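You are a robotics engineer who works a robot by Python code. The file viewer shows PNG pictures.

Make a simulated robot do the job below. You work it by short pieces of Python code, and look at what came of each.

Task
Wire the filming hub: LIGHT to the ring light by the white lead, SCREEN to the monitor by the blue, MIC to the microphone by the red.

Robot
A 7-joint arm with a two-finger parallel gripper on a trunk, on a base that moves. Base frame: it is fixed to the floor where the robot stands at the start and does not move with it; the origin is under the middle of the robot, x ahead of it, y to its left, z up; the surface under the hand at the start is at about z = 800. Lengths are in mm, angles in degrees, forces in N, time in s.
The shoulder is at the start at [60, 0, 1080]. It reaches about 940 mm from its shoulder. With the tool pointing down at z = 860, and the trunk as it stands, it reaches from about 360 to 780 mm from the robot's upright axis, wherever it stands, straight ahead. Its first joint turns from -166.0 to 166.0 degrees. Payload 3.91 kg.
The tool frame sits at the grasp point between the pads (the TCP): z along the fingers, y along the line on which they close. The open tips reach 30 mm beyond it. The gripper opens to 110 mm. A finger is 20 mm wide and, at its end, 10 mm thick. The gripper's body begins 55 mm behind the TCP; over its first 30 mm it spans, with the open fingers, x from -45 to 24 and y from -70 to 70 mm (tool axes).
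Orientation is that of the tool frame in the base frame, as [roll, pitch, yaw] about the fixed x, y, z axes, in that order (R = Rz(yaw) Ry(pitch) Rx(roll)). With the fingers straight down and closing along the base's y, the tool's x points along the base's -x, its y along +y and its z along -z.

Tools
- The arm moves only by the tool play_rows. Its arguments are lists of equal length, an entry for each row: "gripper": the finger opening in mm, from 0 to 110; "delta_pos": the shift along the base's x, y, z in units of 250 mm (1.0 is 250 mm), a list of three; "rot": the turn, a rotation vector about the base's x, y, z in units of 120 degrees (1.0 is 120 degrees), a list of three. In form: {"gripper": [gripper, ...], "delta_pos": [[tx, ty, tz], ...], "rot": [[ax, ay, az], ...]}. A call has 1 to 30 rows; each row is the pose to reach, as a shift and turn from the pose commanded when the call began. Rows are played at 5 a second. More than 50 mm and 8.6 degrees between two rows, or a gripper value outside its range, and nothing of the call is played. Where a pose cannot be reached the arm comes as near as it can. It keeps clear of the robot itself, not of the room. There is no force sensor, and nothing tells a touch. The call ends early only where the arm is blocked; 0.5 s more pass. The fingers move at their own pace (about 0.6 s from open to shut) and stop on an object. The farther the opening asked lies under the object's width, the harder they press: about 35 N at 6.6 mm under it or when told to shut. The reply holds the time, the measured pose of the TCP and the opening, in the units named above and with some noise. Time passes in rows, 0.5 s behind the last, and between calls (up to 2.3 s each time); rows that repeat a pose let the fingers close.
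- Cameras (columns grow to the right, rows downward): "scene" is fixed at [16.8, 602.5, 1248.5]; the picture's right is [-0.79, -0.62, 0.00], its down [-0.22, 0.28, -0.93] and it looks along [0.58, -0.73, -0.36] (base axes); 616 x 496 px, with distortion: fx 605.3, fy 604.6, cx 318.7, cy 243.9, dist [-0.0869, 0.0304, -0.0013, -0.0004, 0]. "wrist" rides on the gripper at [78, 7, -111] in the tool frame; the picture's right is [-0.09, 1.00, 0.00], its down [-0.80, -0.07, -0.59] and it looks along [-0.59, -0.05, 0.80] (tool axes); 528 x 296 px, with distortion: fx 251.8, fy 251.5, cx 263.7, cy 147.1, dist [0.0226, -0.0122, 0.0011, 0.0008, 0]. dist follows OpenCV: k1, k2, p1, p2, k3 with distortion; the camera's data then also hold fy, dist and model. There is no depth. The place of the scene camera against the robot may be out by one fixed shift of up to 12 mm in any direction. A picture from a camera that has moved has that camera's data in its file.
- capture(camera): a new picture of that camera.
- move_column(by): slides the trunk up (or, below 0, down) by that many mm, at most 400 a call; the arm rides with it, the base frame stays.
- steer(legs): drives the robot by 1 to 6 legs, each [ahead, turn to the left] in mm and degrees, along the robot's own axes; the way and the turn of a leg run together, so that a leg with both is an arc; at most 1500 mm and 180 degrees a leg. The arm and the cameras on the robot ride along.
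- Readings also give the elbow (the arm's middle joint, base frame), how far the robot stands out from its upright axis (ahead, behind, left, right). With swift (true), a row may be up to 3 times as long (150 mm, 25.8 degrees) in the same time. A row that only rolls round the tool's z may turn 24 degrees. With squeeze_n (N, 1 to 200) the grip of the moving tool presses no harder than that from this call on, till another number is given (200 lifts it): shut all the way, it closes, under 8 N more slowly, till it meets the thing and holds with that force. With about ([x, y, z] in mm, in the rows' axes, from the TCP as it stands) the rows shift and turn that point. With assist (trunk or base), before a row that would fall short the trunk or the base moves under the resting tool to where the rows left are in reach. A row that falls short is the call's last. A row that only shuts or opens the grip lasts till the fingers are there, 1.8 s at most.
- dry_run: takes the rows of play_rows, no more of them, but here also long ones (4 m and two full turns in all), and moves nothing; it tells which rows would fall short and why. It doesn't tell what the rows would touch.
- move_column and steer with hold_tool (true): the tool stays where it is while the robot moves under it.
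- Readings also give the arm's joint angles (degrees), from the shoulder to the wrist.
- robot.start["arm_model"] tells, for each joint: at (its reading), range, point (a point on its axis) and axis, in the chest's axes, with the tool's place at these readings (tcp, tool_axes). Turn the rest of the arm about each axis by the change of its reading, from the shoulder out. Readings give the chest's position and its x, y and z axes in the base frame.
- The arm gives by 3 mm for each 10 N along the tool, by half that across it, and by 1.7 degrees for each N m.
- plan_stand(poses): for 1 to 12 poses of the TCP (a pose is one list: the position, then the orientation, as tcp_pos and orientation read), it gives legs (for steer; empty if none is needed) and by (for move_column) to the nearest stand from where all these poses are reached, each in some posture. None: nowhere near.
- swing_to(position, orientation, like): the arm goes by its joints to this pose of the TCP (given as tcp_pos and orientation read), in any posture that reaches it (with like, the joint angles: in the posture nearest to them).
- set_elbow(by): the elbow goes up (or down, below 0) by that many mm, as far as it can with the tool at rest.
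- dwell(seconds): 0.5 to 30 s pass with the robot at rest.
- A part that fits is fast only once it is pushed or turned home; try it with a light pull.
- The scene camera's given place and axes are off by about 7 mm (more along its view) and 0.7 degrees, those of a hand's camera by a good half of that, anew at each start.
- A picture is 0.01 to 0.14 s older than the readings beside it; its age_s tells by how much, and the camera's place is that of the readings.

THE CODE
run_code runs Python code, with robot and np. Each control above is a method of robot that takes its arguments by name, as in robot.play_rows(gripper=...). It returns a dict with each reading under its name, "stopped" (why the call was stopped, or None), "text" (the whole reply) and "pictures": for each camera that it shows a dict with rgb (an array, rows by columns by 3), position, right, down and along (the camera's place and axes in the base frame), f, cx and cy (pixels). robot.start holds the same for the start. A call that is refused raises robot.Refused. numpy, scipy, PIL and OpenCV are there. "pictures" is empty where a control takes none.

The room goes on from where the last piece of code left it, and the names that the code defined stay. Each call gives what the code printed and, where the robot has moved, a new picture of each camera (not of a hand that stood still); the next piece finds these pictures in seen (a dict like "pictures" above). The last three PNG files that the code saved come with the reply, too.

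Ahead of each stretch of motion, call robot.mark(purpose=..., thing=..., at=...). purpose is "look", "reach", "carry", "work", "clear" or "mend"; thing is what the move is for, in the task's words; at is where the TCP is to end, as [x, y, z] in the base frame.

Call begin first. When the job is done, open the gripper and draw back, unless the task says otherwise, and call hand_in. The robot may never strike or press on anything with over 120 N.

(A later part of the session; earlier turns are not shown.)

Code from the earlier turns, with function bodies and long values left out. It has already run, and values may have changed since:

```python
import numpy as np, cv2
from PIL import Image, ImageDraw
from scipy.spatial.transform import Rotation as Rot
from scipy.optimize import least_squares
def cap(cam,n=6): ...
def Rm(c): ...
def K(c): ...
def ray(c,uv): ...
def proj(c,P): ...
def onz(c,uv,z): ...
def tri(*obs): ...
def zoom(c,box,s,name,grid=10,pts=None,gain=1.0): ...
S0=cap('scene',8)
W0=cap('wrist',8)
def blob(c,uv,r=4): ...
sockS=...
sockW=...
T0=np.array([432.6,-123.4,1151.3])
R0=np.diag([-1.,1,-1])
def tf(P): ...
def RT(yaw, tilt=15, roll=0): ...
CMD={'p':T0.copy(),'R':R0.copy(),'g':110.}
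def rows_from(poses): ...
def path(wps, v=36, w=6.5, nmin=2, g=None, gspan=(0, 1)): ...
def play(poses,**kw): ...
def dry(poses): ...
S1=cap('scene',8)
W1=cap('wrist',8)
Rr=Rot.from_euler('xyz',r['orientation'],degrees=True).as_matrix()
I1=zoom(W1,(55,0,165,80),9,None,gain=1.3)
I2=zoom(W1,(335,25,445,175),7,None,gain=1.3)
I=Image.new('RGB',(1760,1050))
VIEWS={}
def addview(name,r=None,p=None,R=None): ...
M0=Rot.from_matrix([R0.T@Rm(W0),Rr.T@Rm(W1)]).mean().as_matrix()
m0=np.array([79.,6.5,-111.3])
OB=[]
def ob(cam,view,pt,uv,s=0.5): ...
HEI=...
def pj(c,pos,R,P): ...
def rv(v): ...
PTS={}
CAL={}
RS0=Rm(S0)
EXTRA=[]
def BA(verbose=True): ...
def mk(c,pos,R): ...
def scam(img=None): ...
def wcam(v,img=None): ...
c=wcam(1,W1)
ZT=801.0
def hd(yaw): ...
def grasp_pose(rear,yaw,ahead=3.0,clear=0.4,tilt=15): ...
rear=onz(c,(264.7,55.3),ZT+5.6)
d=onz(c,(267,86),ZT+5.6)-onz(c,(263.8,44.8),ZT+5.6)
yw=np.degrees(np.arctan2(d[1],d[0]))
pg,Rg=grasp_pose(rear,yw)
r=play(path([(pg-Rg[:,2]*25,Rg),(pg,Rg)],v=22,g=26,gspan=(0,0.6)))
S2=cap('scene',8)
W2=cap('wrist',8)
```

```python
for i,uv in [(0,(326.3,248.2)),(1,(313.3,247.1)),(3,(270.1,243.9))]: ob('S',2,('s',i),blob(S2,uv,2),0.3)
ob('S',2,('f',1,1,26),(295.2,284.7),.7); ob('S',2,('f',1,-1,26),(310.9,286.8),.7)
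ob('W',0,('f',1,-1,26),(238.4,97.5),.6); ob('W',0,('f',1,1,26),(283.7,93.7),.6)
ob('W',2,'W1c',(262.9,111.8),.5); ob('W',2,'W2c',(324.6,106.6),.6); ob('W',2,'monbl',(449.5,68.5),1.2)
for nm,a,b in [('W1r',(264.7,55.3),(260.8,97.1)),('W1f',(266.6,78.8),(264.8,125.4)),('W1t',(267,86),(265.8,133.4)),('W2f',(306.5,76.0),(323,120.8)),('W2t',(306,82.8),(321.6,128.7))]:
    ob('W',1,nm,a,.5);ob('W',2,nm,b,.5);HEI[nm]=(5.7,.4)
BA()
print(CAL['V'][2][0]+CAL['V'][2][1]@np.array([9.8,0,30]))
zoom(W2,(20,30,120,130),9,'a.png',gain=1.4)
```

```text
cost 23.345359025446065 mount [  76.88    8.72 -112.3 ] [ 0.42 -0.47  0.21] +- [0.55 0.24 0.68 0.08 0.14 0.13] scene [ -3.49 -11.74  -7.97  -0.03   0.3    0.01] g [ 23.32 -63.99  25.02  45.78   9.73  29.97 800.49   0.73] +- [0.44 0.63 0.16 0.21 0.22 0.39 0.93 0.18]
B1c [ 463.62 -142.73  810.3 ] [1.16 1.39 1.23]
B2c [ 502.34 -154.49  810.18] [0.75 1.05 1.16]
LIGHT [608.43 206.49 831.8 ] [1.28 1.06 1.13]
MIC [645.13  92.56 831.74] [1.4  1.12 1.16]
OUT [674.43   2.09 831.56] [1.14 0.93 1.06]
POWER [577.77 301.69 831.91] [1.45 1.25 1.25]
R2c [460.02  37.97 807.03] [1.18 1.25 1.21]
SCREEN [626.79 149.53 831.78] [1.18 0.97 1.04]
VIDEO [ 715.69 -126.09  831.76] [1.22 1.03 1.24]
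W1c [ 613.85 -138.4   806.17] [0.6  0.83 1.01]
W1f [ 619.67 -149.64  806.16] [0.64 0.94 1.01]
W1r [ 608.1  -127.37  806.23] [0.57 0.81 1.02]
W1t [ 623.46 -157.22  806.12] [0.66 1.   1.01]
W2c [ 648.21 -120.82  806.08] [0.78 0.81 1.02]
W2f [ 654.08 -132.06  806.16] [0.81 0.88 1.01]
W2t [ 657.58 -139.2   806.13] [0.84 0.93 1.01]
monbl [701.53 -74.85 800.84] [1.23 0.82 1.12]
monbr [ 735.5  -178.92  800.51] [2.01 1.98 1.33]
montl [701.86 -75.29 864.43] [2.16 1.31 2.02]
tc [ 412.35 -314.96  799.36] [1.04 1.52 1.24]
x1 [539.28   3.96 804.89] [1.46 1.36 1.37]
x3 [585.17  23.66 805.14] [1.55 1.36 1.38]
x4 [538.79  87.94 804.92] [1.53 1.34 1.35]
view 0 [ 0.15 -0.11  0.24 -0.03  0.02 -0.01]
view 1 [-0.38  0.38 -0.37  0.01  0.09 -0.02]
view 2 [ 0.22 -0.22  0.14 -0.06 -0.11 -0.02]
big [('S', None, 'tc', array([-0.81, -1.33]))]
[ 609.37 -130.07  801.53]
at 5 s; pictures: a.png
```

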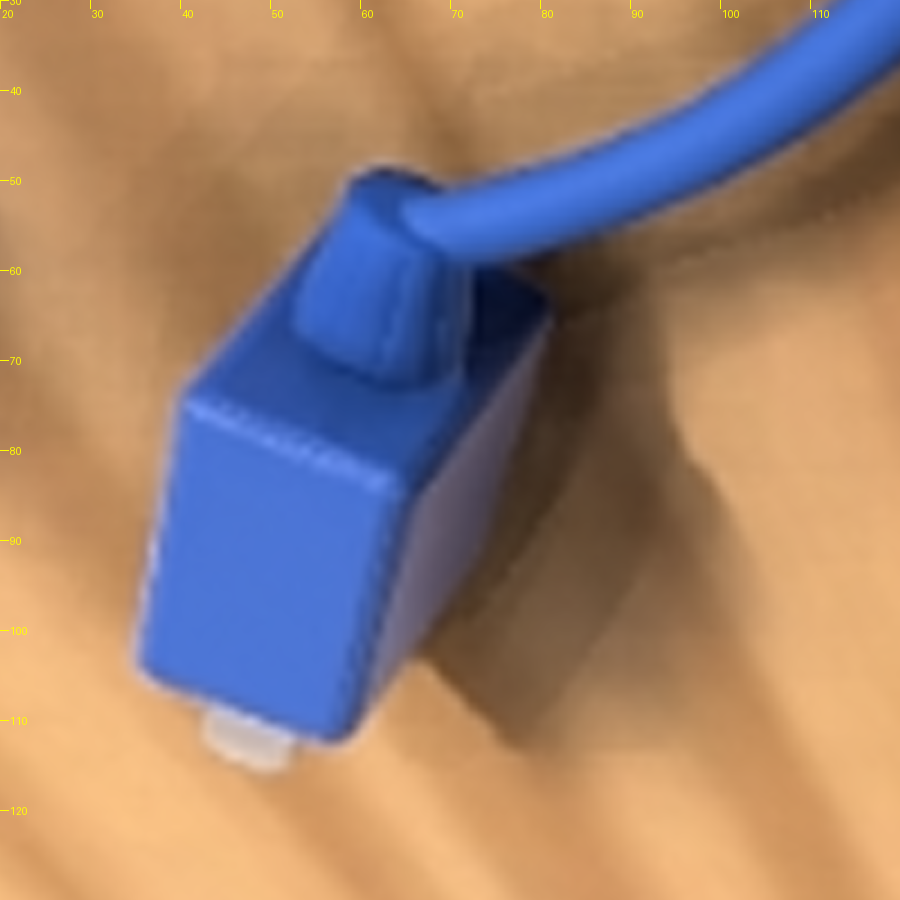

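```python
ZT=800.4
p=CMD['p']+np.array([0,0,-0.6])
r=play([(p,CMD['R'],15),(p,CMD['R'],0)])
addview(3,r); S3=cap('scene',6);W3=cap('wrist',8)
zoom(W3,(215,60,315,160),10,'a.png',gain=1.3)
```

```text
rows 2 stopped None cmd [ 610.41 -131.67  832.31] meas-cmd [ 0.19  0.27 -0.91] rot [-0.   -0.22 -0.03] grip 10.5 q [-0.5, 49.5, -13.4, 98.4, -5.0, 24.2, 59.9] elbow [373.1, -7.5, 1301.6] chest [0.9, 0.1, 1080.1]
at 5 s; pictures: scene, wrist, a.png
```

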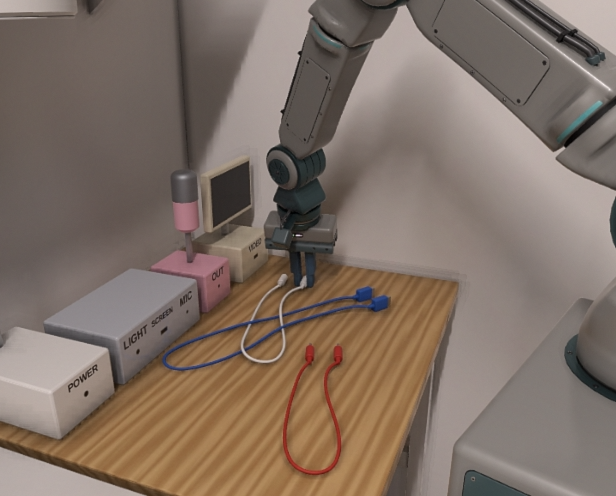

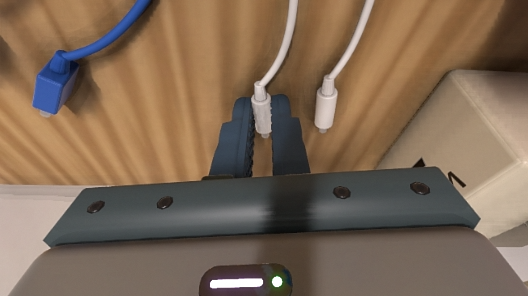

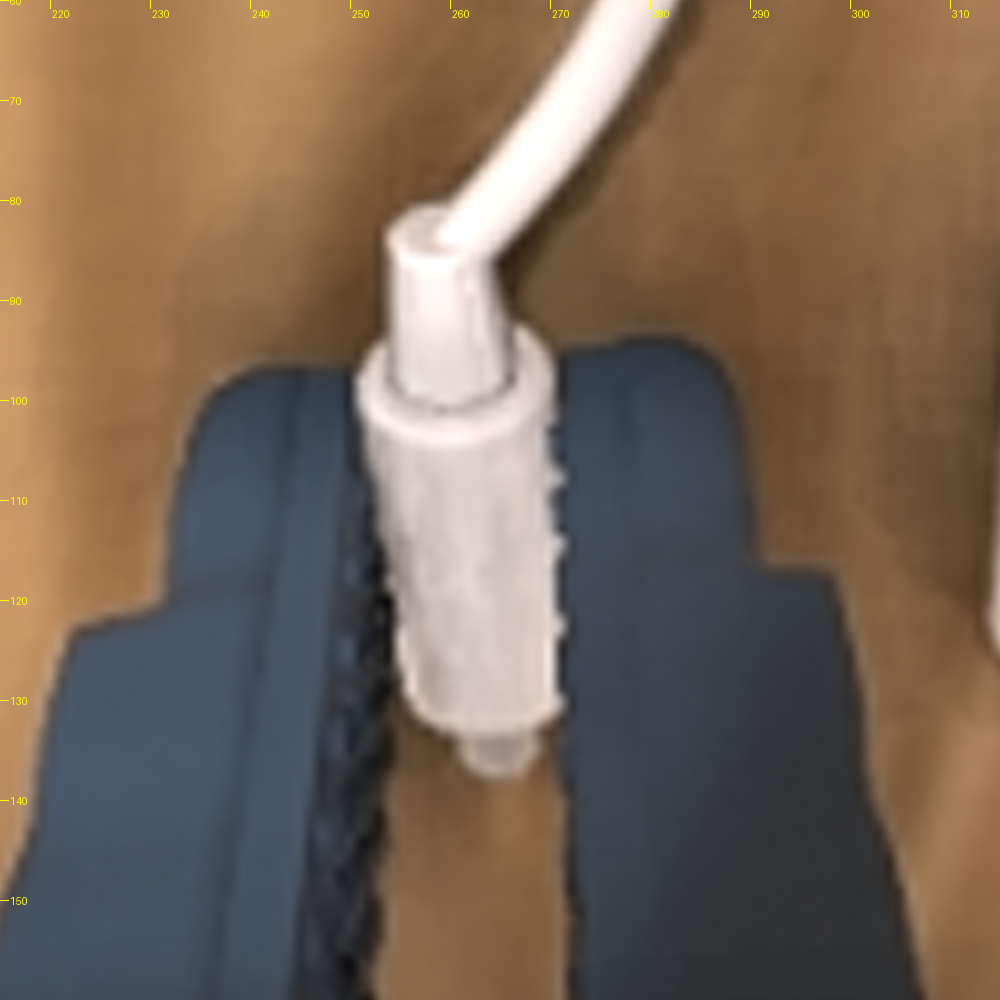

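```python
def track(A,B,uv,r=8,guess=(0,0)):
    a=A['rgb'].mean(2).astype(np.float32); b=B['rgb'].mean(2).astype(np.float32)
    t=cv2.getRectSubPix(a,(2*r+1,2*r+1),tuple(map(float,uv)))
    W=np.array([[1,0,uv[0]-r+guess[0]],[0,1,uv[1]-r+guess[1]]],np.float32)
    cc,W=cv2.findTransformECC(t,b,W,cv2.MOTION_TRANSLATION,(3,100,1e-6),None,1)
    return W[:,2]+r
for nm,uv in [('W2c',(324.6,106.6)),('monbl',(449.5,68.5))]:
    u=track(W2,W3,uv,14,(0,1)); print(nm,u); ob('W',3,nm,u,.5)
for i,uv in [(0,(326.3,248.5)),(1,(313.3,247.4)),(3,(270.1,244.2))]: ob('S',3,('s',i),blob(S3,uv,2),0.3)
BA(False)
def intool(v,P): p,R=CAL['V'][v]; return R.T@(P-p)
c=wcam(3,W3); zc=PTS['W1c'][2]
tipT=intool(3,onz(c,(264.8,135),zc)); rearT=intool(3,onz(c,(260.4,98.4),zc)); frontT=intool(3,onz(c,(263.7,127.1),zc))
axT=(tipT-rearT)/np.linalg.norm(tipT-rearT); print(tipT,frontT,rearT,axT, RT(0,15)@axT)
YAW=17.87; nrm=hd(YAW); lat=hd(YAW+90); UP=np.array([0,0,1.])
def fromtf(X,Y,Z): return nrm*X+lat*Y+UP*Z
for k in ['POWER','LIGHT','SCREEN','MIC','OUT','VIDEO']: print(k,tf(PTS[k]))
Ri=RT(YAW,15); pe=PTS['POWER']-nrm*22-Ri@tipT+UP*1
print(tf(CMD['p']),tf(pe))
ps=path([(CMD['p']+np.array([-3,8,35]),CMD['R']),(fromtf(520,-200,905),RT(-40,15)),(fromtf(515,-20,905),RT(-2,15)),(fromtf(545,95,875),RT(16,15)),(pe,Ri)],v=30)
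dry(ps)
robot.mark(purpose='carry',thing='white lead to the ring light',at=pe.tolist())
r=play(ps); addview(4,r); S4=cap('scene',8);W4=cap('wrist',8)
zoom(W4,(215,60,315,180),9,'a.png',gain=1.1)
zoom(S4,(40,260,420,496),4,'b.png',grid=20,gain=1.2)
```

```text
W2c [324.82 107.93]
monbl [451.65  69.13]
cost 23.918727963871657 mount [  76.86    8.7  -112.25] [ 0.41 -0.47  0.2 ] +- [0.54 0.24 0.67 0.08 0.14 0.13] scene [ -3.43 -11.85  -8.07  -0.02   0.28   0.01] g [ 23.31 -63.95  25.01  45.77   9.72  29.97 800.63   0.72] +- [0.43 0.63 0.15 0.19 0.22 0.39 0.89 0.17]
big [('S', None, 'tc', array([-0.83, -1.36]))]
[-20.84  -0.41  31.92] [-13.    -0.43  29.81] [11.16 -0.11 23.3 ] [-0.97 -0.01  0.26] [ 1.   -0.01 -0.  ]
POWER [642.49 109.89 832.12]
LIGHT [642.47   9.9  831.99]
SCREEN [642.47 -49.94 831.96]
MIC [ 642.45 -109.77  831.92]
OUT [ 642.57 -204.84  831.73]
VIDEO [ 642.49 -339.43  831.93]
[ 540.56 -312.62  832.31] [592.1  110.3  858.55]
every row is in reach
rows 22 stopped None cmd [529.68 286.66 858.55] meas-cmd [ 0.62  0.24 -0.05] rot [ 0.03  0.22 -0.04] grip 10.5 q [-28.1, 42.5, 6.1, 106.0, -24.5, 18.7, 36.6] elbow [310.7, 139.2, 1331.5] chest [0.9, 0.2, 1079.7]
at 10 s; pictures: scene, wrist, a.png, b.png
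```

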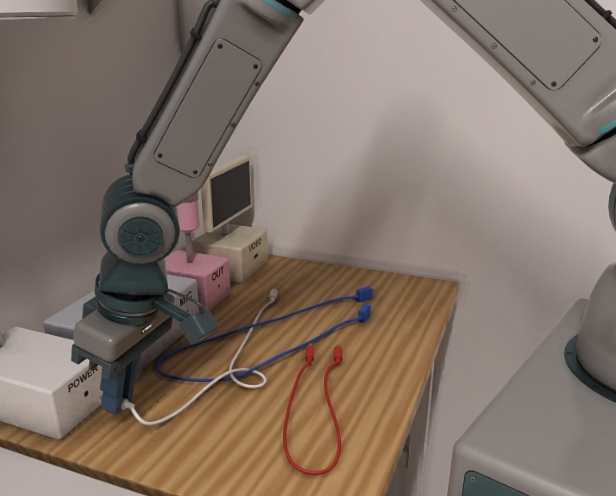

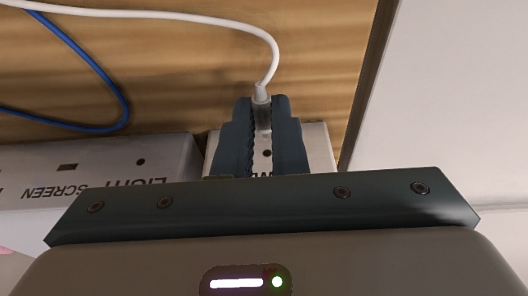

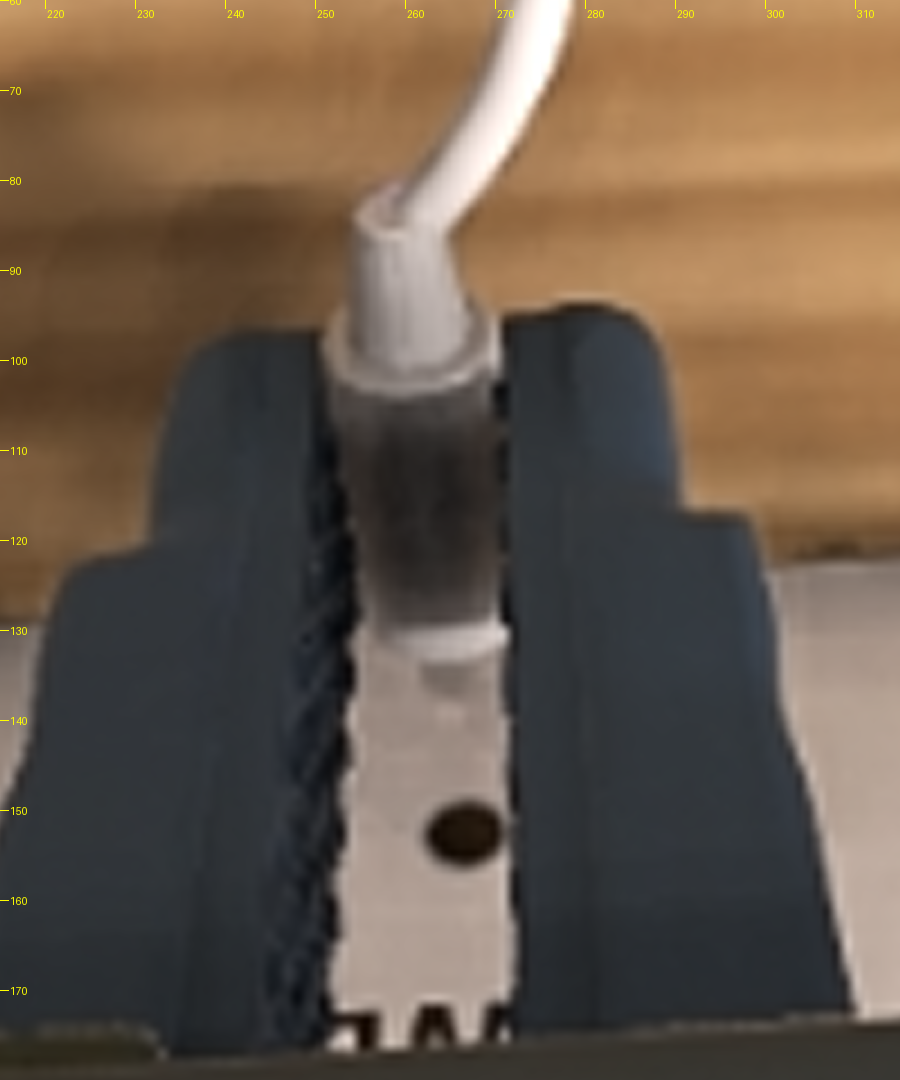

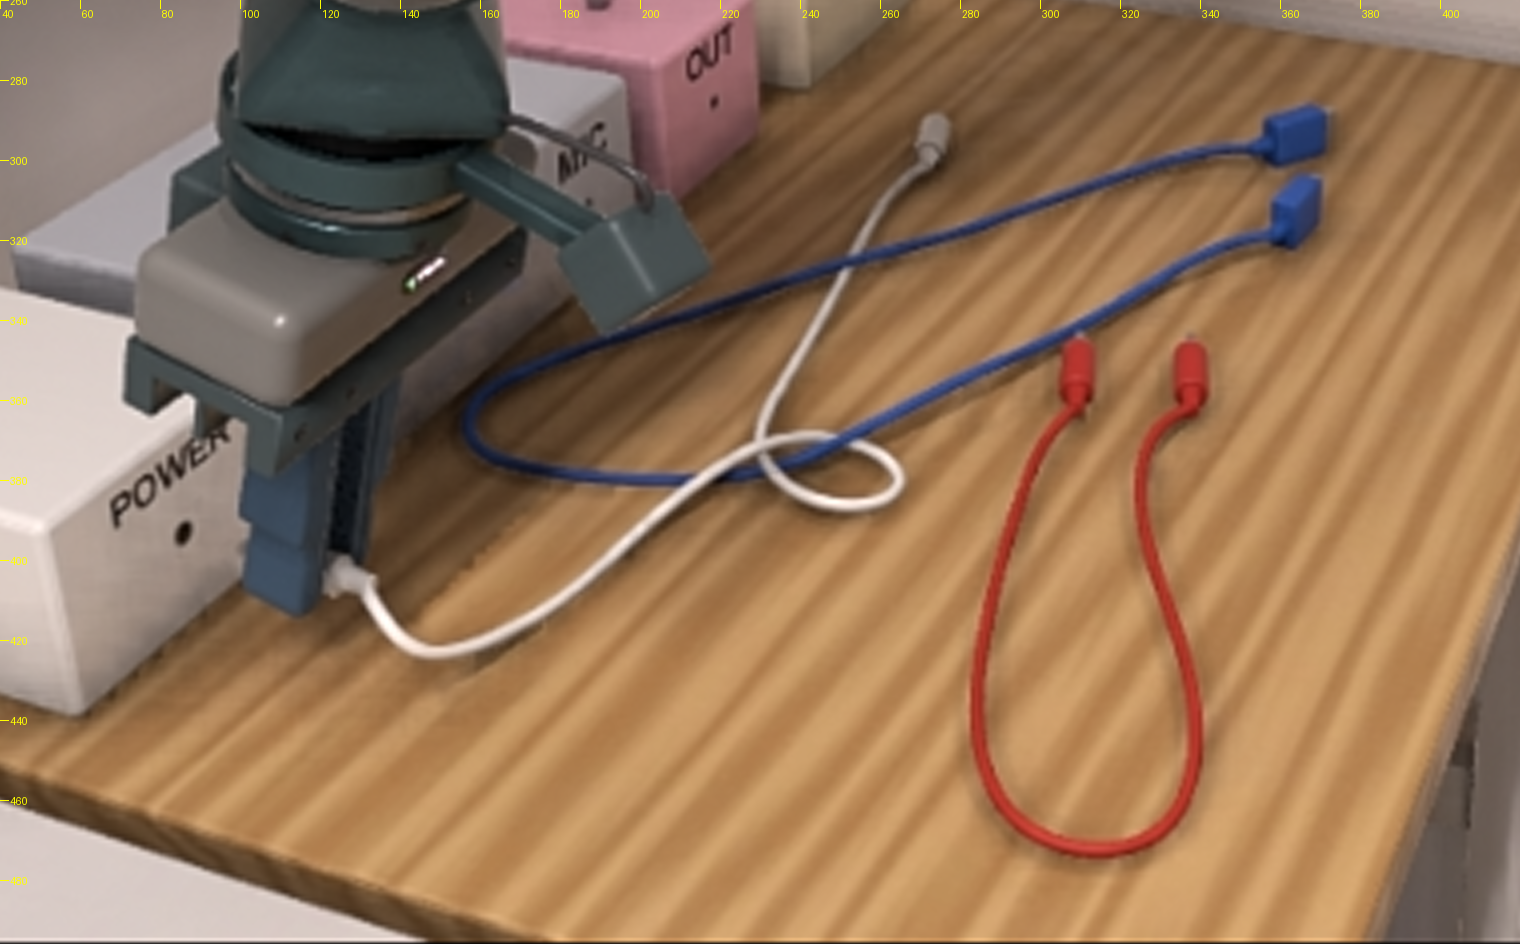

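```python
c=wcam(4,W4)
for k,rr in [('POWER',5),('LIGHT',7),('SCREEN',12)]:
    u=proj(c,PTS[k])[0]; print(k,u)
def blob2(c,uv,rx,ry,fr=0.5):
    # centroid of dark spot by half-level contour on an upsampled patch
    s=8; g=c['rgb'].mean(2).astype(np.float32)
    M=np.array([[1/s,0,uv[0]-rx],[0,1/s,uv[1]-ry]]); p=cv2.warpAffine(g,M,(int(2*rx*s)+1,int(2*ry*s)+1),flags=cv2.INTER_CUBIC|cv2.WARP_INVERSE_MAP)
    cy,cx=p.shape[0]//2,p.shape[1]//2
    lo=p[cy-s:cy+s,cx-s:cx+s].min(); hi=np.percentile(p,75)
    n,L=cv2.connectedComponents((p<lo+(hi-lo)*fr).astype(np.uint8)); sub=p[cy-s:cy+s,cx-s:cx+s]; iy,ix=np.unravel_index(sub.argmin(),sub.shape)
    yy,xx=np.nonzero(L==L[cy-s+iy,cx-s+ix])
    return np.array([xx.mean()/s+uv[0]-rx,yy.mean()/s+uv[1]-ry]),np.array([np.ptp(xx),np.ptp(yy)])/s
print(blob2(W4,(266.5,152.6),6,6,0.4),blob2(W4,(140.5,161.5),8,7),blob2(W4,(67.5,166.5),15,8))
p,R=VIEWS[4]; tp=np.array([[23.3,y,-63.95] for y in(-45.77,-25,25,45.77)]+[[x,y,30] for x in(9.7,-9.7) for y in(6,15)]+[tipT,frontT,rearT])
pp=proj(scam(),p+tp@R.T); print(pp)
zoom(S4,(70,315,180,425),10,'a.png',gain=1.5,pts=pp)
zoom(W4,(0,110,230,210),7,'b.png',gain=1.3)
zoom(W4,(280,100,380,190),8,'c.png',gain=1.1)
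```

```text
POWER [267.24 152.65]
LIGHT [139.94 161.53]
SCREEN [ 66.65 166.77]
(array([266.63, 152.66]), array([8.38, 6.88])) (array([140.2 , 161.48]), array([8.5 , 6.62])) (array([ 67.19, 166.68]), array([21.38,  7.5 ]))
[[166.69 326.48]
 [155.93 335.17]
 [127.56 358.1 ]
 [114.62 368.56]
 [119.7  410.3 ]
 [114.64 414.91]
 [105.42 402.83]
 [100.25 407.32]
 [100.87 396.76]
 [106.68 398.31]
 [124.7  403.37]]
at 10 s; pictures: a.png, b.png, c.png
```

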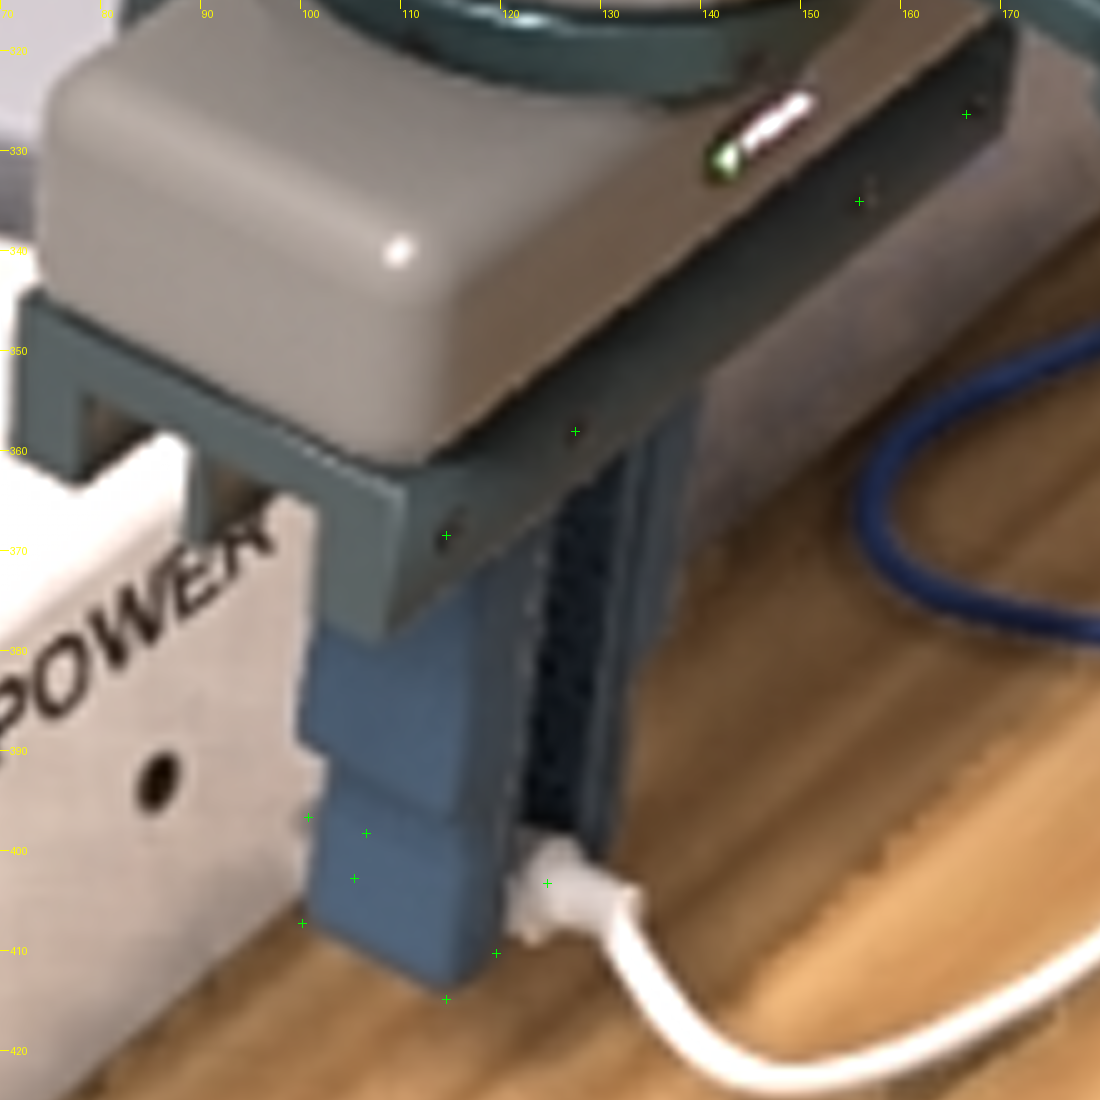

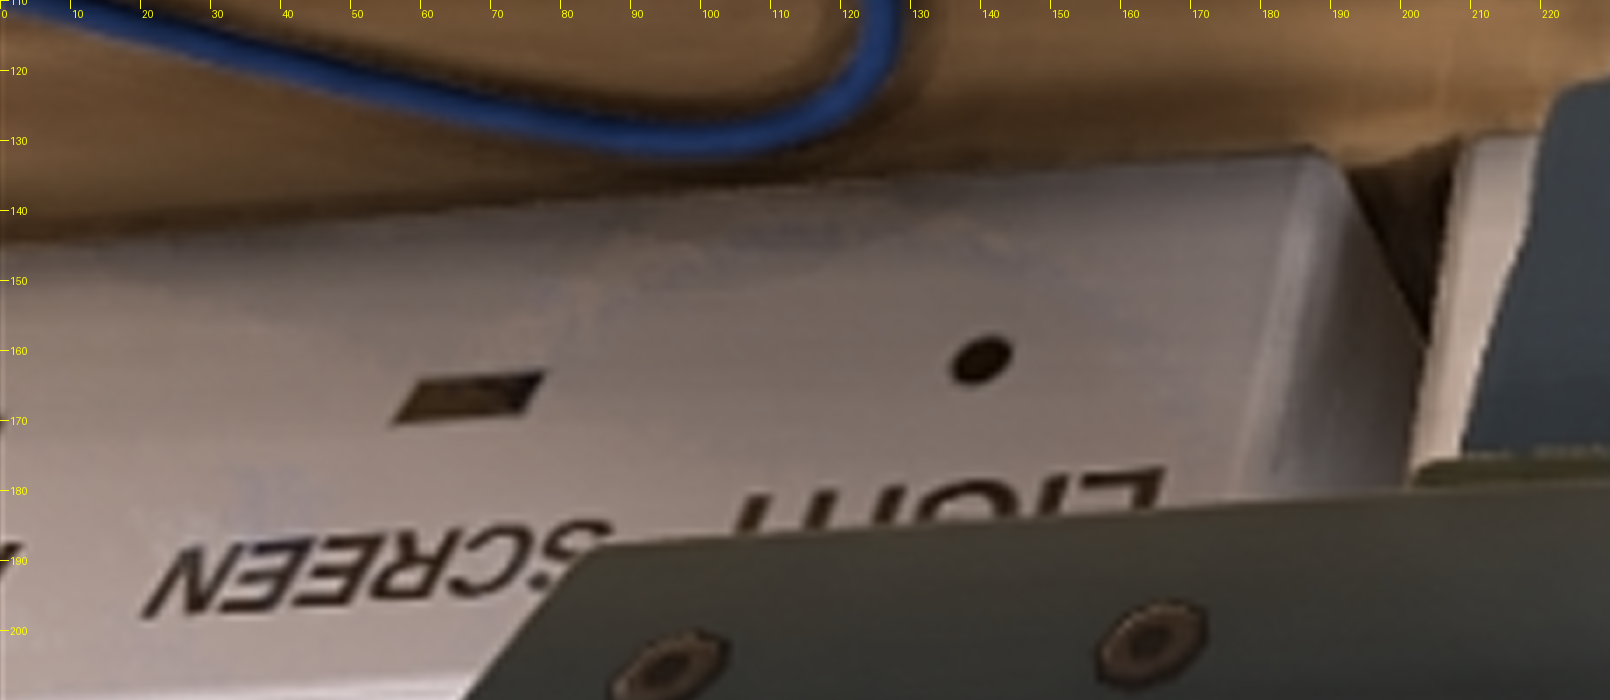

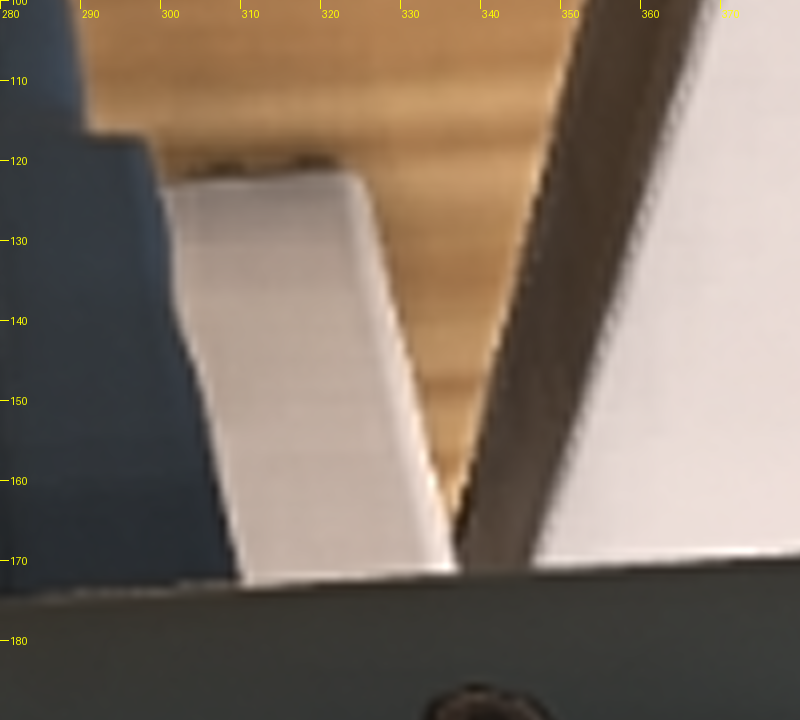

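```python
ob('W',4,'POWER',(266.63,152.66),.2);ob('W',4,'LIGHT',(140.2,161.48),.2);ob('W',4,'SCREEN',(67.19,166.68),.3)
ob('S',4,('s',3),(114.7,368.6),.5);ob('S',4,('s',2),(127.7,358.0),.7);ob('S',4,('s',1),(156.6,334.4),.8)
ob('S',4,'t:w1rear',(125.0,403.6),.7); ob('W',3,'t:w1rear',(260.4,98.4),.4); PTS['t:w1rear']=rearT.copy()
EXTRA.append(lambda d:[((d['V'][3][0]+d['V'][3][1]@d['P']['t:w1rear'])[2]-d['P']['W1r'][2])/0.3])
BA(False)
def onX(c,uv,X):
    o,d=ray(c,uv); return o+d*(X-o@nrm)/(d@nrm)
for k in ['POWER','LIGHT','SCREEN','MIC','OUT','VIDEO']: print(k,tf(PTS[k]))
c=wcam(4,W4); X=tf(PTS['POWER'])[0]
print([tf(onX(c,u,X)) for u in [(310,122.1),(215,128.9),(180,132.4),(100,137.6),(30,143)]])
c3=wcam(3,W3); zc=PTS['W1c'][2]; tipT=intool(3,onz(c3,(264.8,135),zc)); print(tipT,zc)
p,R=CAL['V'][4]; print('socket - tip',tf(PTS['POWER']-(p+R@tipT)),'view-cmd',tf(p-CMD['p']),Rot.from_matrix(R@CMD['R'].T).as_rotvec(degrees=True))
e=PTS['POWER']-(p+R@tipT)
pe=CMD['p']+e-nrm*3
robot.mark(purpose='carry',thing='white lead to the ring light',at=pe.tolist())
r=play(path([(pe,CMD['R'])],v=8)); addview(5,r); S5=cap('scene',8);W5=cap('wrist',8)
zoom(W5,(240,110,290,160),18,'a.png',gain=1.2)
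zoom(S5,(65,370,135,425),14,'b.png',gain=1.3)
```

```text
cost 24.982239586580686 mount [  76.93    8.79 -112.22] [ 0.43 -0.5   0.25] +- [0.44 0.2  0.58 0.07 0.12 0.1 ] scene [ -3.08 -11.44  -8.28  -0.03   0.27  -0.03] g [ 23.33 -63.93  25.04  45.8    9.72  29.97 800.37   0.73] +- [0.36 0.55 0.14 0.17 0.21 0.39 0.79 0.16]
big [('S', None, 'tc', array([-0.75, -1.34]))]
POWER [643.09 109.41 831.73]
LIGHT [642.98   9.55 831.62]
SCREEN [642.91 -50.34 831.61]
MIC [ 642.84 -110.23  831.6 ]
OUT [ 642.87 -205.31  831.46]
VIDEO [ 642.72 -339.93  831.65]
[array([643.09, 146.04, 803.37]), array([643.09,  66.26, 802.75]), array([643.09,  36.14, 803.68]), array([643.09, -34.86, 802.55]), array([643.09, -98.98, 802.46])]
[-21.08  -0.46  32.24] 806.0418558344014
socket - tip [22.11 -0.51 -1.21] view-cmd [0.22 0.09 0.12] [-0.    0.11 -0.03]
rows 3 stopped None cmd [548.03 292.05 857.35] meas-cmd [-0.43  0.85 -0.65] rot [ 0.03  0.22 -0.04] grip 10.5 q [-26.8, 44.4, 7.2, 102.2, -24.1, 20.7, 35.1] elbow [321.5, 137.6, 1324.5] chest [1.1, 0.4, 1079.7]
at 11 s; pictures: scene, wrist, a.png, b.png
```

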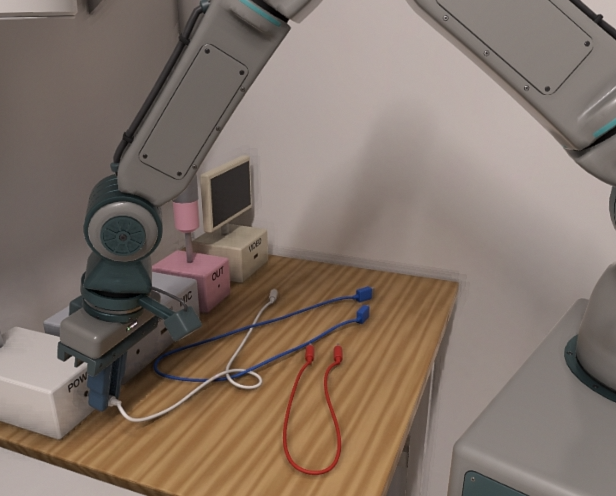

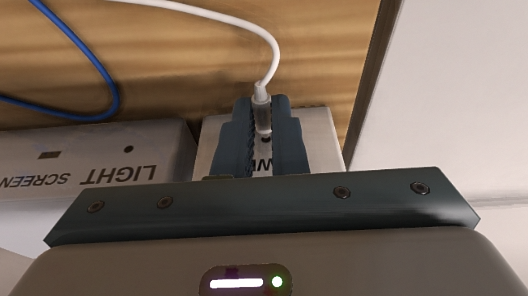

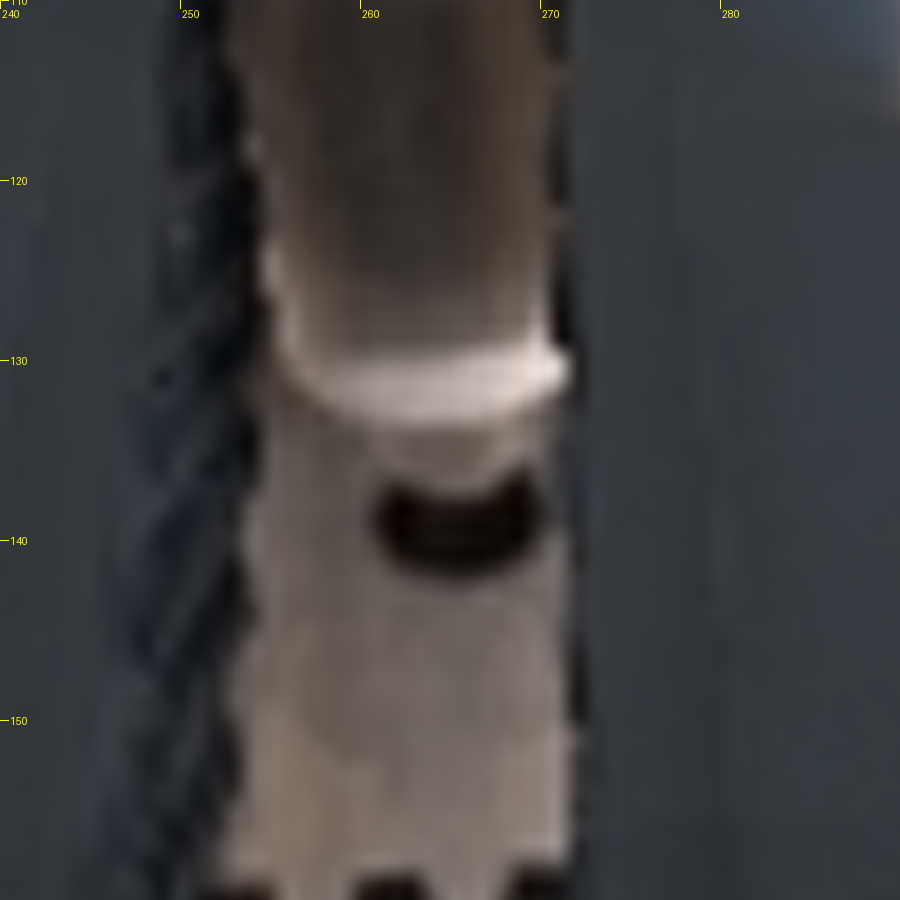

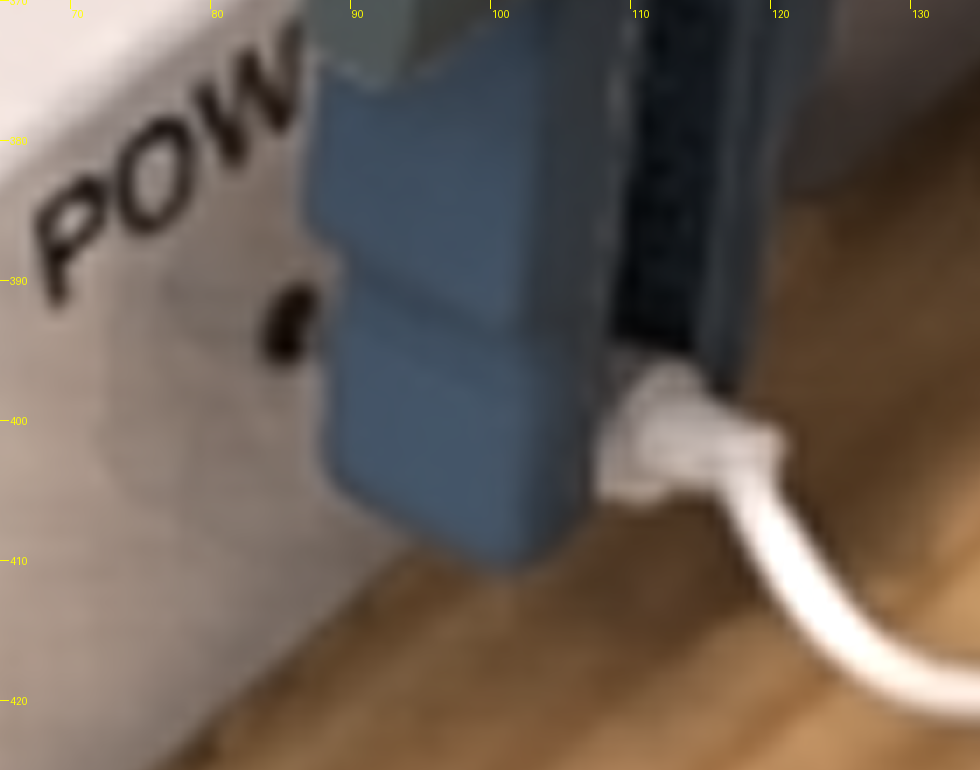

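```python
ob('W',5,'POWER',(265.5,138.75),.3)
a=blob2(W5,(129.5,148.7),8,7);b=blob2(W5,(49.5,155),16,8);print(a,b)
ob('W',5,'LIGHT',a[0],.2);ob('W',5,'SCREEN',b[0],.3)
u=track(S4,S5,(125,403.6),5,(-13,-2.8)); print(u); ob('S',5,'t:w1rear',u,.7)
u=track(S4,S5,(114.7,368.6),6,(-13,-2.8)); print(u); ob('S',5,('s',3),u,.5)
BA(False)
c3=wcam(3,W3); zc=PTS['W1c'][2]; tipT=intool(3,onz(c3,(264.8,134.8),zc)); print(tipT,zc)
for v in (4,5):
    p,R=CAL['V'][v]; print('socket - tip',tf(PTS['POWER']-(p+R@tipT)),'view-prior',tf(p-VIEWS[v][0]))
print(tf(p-CMD['p']),Rot.from_matrix(R@CMD['R'].T).as_rotvec(degrees=True))
for k in ['POWER','LIGHT','SCREEN','MIC','OUT','VIDEO']: print(k,tf(PTS[k]))
zoom(S5,(75,383,100,403),40,'b.png',gain=1.6,pts=proj(scam(),[p+R@tipT,PTS['POWER']]))
```

```text
(array([128.24, 148.68]), array([9.25, 7.12])) (array([ 49.3 , 154.51]), array([23.38,  8.  ]))
[111.84 400.76]
[ 99.82 365.72]
cost 25.558940569593542 mount [  77.01    8.79 -112.35] [ 0.43 -0.5   0.25] +- [0.43 0.2  0.56 0.07 0.12 0.1 ] scene [ -3.41 -11.23  -8.13  -0.02   0.27  -0.02] g [ 23.36 -64.01  25.06  45.84   9.74  29.96 800.37   0.75] +- [0.36 0.55 0.14 0.16 0.21 0.39 0.76 0.16]
big [('S', None, 'tc', array([-0.73, -1.36]))]
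[-20.85  -0.44  32.14] 806.0520570982063
socket - tip [22.3  -0.51 -1.16] view-prior [-0.04  0.29  0.14]
socket - tip [3.67 0.14 0.49] view-prior [-0.11 -0.27  0.01]
[-0.18  0.2  -0.32] [-0.02  0.12 -0.05]
POWER [643.1  109.66 831.81]
LIGHT [643.03   9.78 831.65]
SCREEN [642.95 -50.14 831.64]
MIC [ 642.88 -110.06  831.64]
OUT [ 642.92 -205.19  831.5 ]
VIDEO [ 642.78 -339.86  831.67]
at 11 s; pictures: b.png
```

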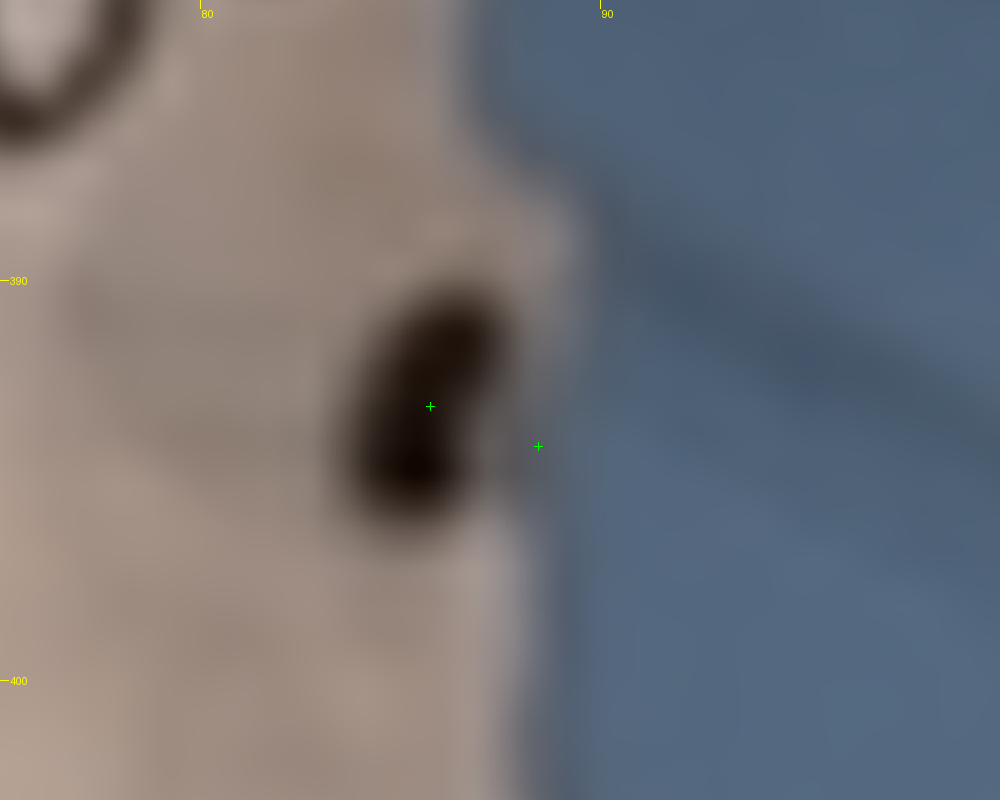

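```python
p0=CMD['p']+UP*0.45+lat*0.1
robot.mark(purpose='work',thing='white plug into POWER of the ring light',at=(p0+nrm*13.5).tolist())
r=play([(p0+nrm*d,CMD['R'],0) for d in (2,4.5,7.2)]); addview(6,r); S6=cap('scene',6);W6=cap('wrist',8)
def relpose(Wa,Wb,va,feats):
    # shift of the hand between two hand pictures, from tracked points of known place
    c=wcam(va); uv=[proj(c,P)[0] for P in feats]; return uv
a=blob2(W6,(124,143.5),8,7);b=blob2(W6,(42,149),16,8);print(a,b)
def handshift(obsl,R=None,p=None):
    R=CMD['R'] if R is None else R; p=CMD['p'] if p is None else p
    def f(x):
        Rx=rv(x[3:])@R; return np.r_[np.concatenate([(pj(W0,p+x[:3]+Rx@CAL['m'],Rx@CAL['M'],P)[0]-uv)/.2 for P,uv in obsl]),x[:3]/np.array([3,3,.5]),x[3:]/.15]
    x=least_squares(f,np.zeros(6)).x; return tf(x[:3]),x[3:]
print(handshift([(PTS['LIGHT'],a[0]),(PTS['SCREEN'],b[0])]))
zoom(W6,(235,85,295,160),13,'a.png',gain=1.2)
```

```text
rows 3 stopped None cmd [554.85 294.35 857.8 ] meas-cmd [-2.15 -0.75  0.3 ] rot [-0.06  0.51 -0.04] grip 10.5 q [-26.2, 45.0, 7.8, 100.8, -23.8, 21.9, 34.3] elbow [319.6, 133.3, 1319.2] chest [0.6, 0.3, 1079.7]
(array([125.13, 144.03]), array([9.25, 7.  ])) (array([ 44.82, 149.98]), array([23.12,  7.62]))
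(array([-2.89,  0.1 , -0.16]), array([0.02, 0.02, 0.  ]))
at 12 s; pictures: scene, wrist, a.png
```

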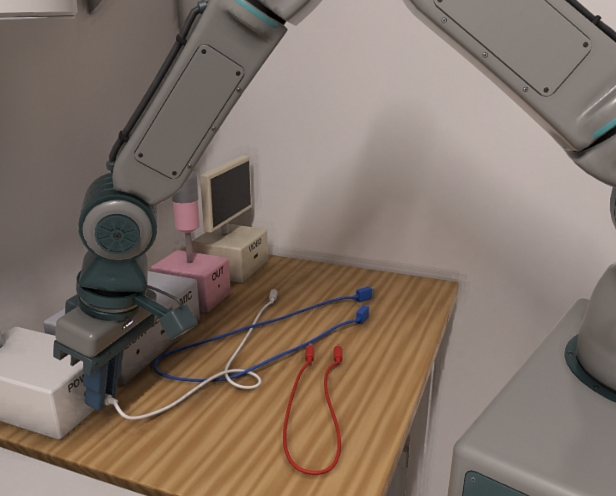

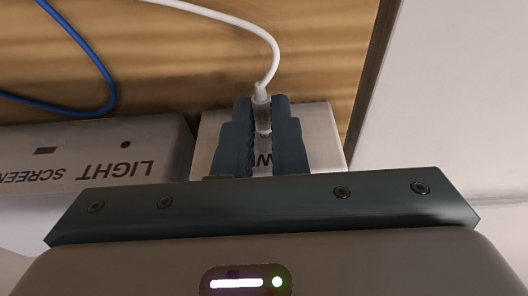

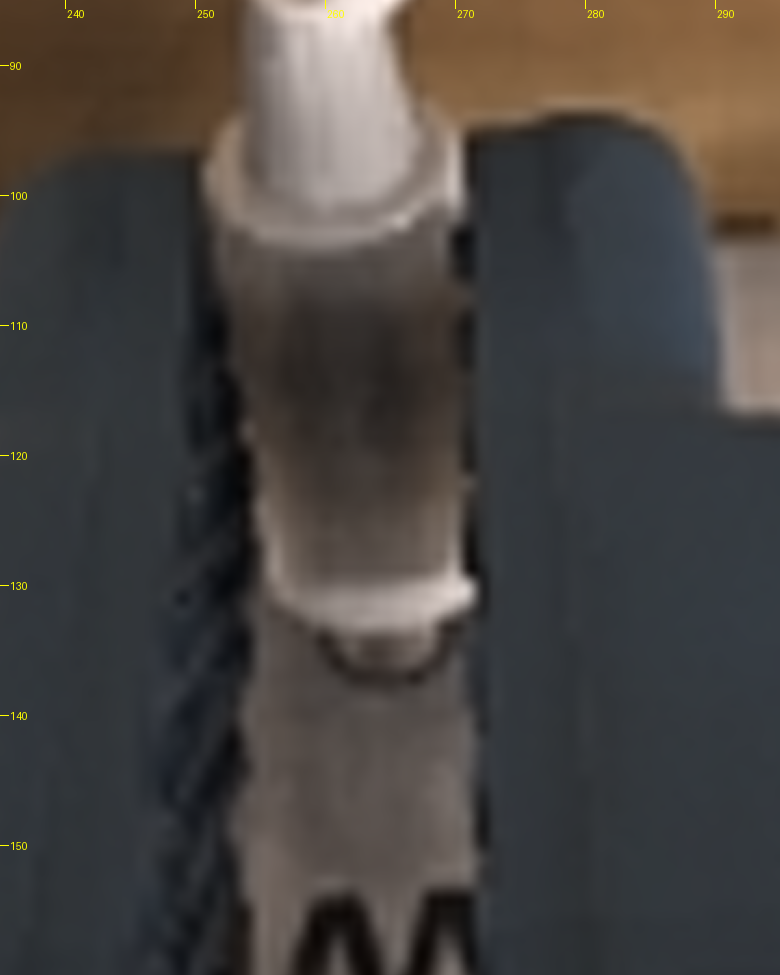

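```python
for uv in [(52,392),(58,432),(70,386)]: print(uv,track(S0,S6,uv,6)-uv)
print(track(W5,W6,(260.4,92),10)-(260.4,92), track(W5,W6,(263.5,129),3)-(263.5,129))
print(track(S5,S6,(113,401),5,(-3,-0.7))-(113,401), track(S5,S6,(97,406),9,(-3,-0.7))-(97,406))
print(proj(scam(),[PTS['POWER']-nrm*30+nrm,PTS['POWER']-nrm*30+UP])-proj(scam(),PTS['POWER']-nrm*30))
Is=[zoom(w,(252,122,278,148),22,None,gain=g) for w,g in((W3,1.1),(W5,1.8),(W6,2.0))]
I=Image.new('RGB',(572*3,572))
for i,x in enumerate(Is): I.paste(x,(572*i,0))
I.save('a.png')
```

```text
(52, 392) [-0.34 -0.14]
(58, 432) [-0.17  0.15]
(70, 386) [ 0.16 -0.05]
[0.05 0.25] [0.12 0.23]
[-3.41 -1.38] [-2.24  1.08]
[[-0.72 -0.19]
 [-0.12 -0.73]]
at 12 s; pictures: a.png
```

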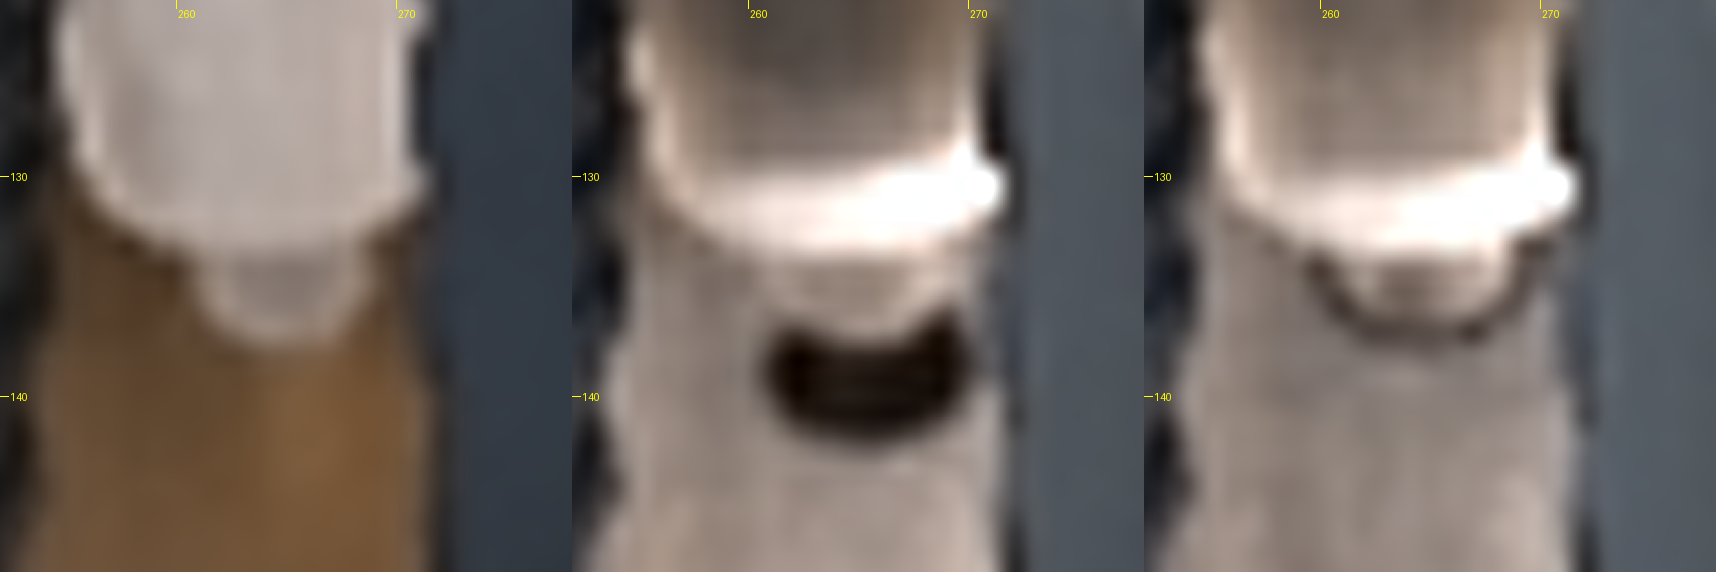

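```python
p1=CMD['p'].copy()
r=play([(p1+nrm*d,CMD['R'],0) for d in (1.3,2.5)]); addview(7,r); S7=cap('scene',6);W7=cap('wrist',8)
a=blob2(W7,(124,143),8,7);b=blob2(W7,(43,149),16,8);print(a,b)
print(handshift([(PTS['LIGHT'],a[0]),(PTS['SCREEN'],b[0])]))
for uv in [(52,392),(58,432),(70,386)]: print(uv,track(S0,S7,uv,6)-uv)
print(track(W5,W7,(260.4,92),10)-(260.4,92), track(W5,W7,(263.5,129),3)-(263.5,129))
zoom(W7,(235,85,295,160),13,'a.png',gain=1.5)
```

```text
rows 2 stopped None cmd [557.23 295.12 857.8 ] meas-cmd [-3.33 -0.42 -0.6 ] rot [-0.09  0.6  -0.04] grip 10.5 q [-26.0, 45.3, 8.0, 100.2, -23.7, 22.4, 34.1] elbow [323.3, 136.2, 1321.0] chest [-0.6, -0.3, 1079.5]
(array([123.81, 142.33]), array([9.62, 7.38])) (array([ 42.84, 148.27]), array([23.88,  7.75]))
(array([-3.47,  0.  , -0.18]), array([0.01, 0.01, 0.01]))
(52, 392) [-0.32 -0.17]
(58, 432) [-0.17  0.13]
(70, 386) [ 0.16 -0.01]
[-0.01  0.22] [0.03 0.28]
at 13 s; pictures: scene, wrist, a.png
```

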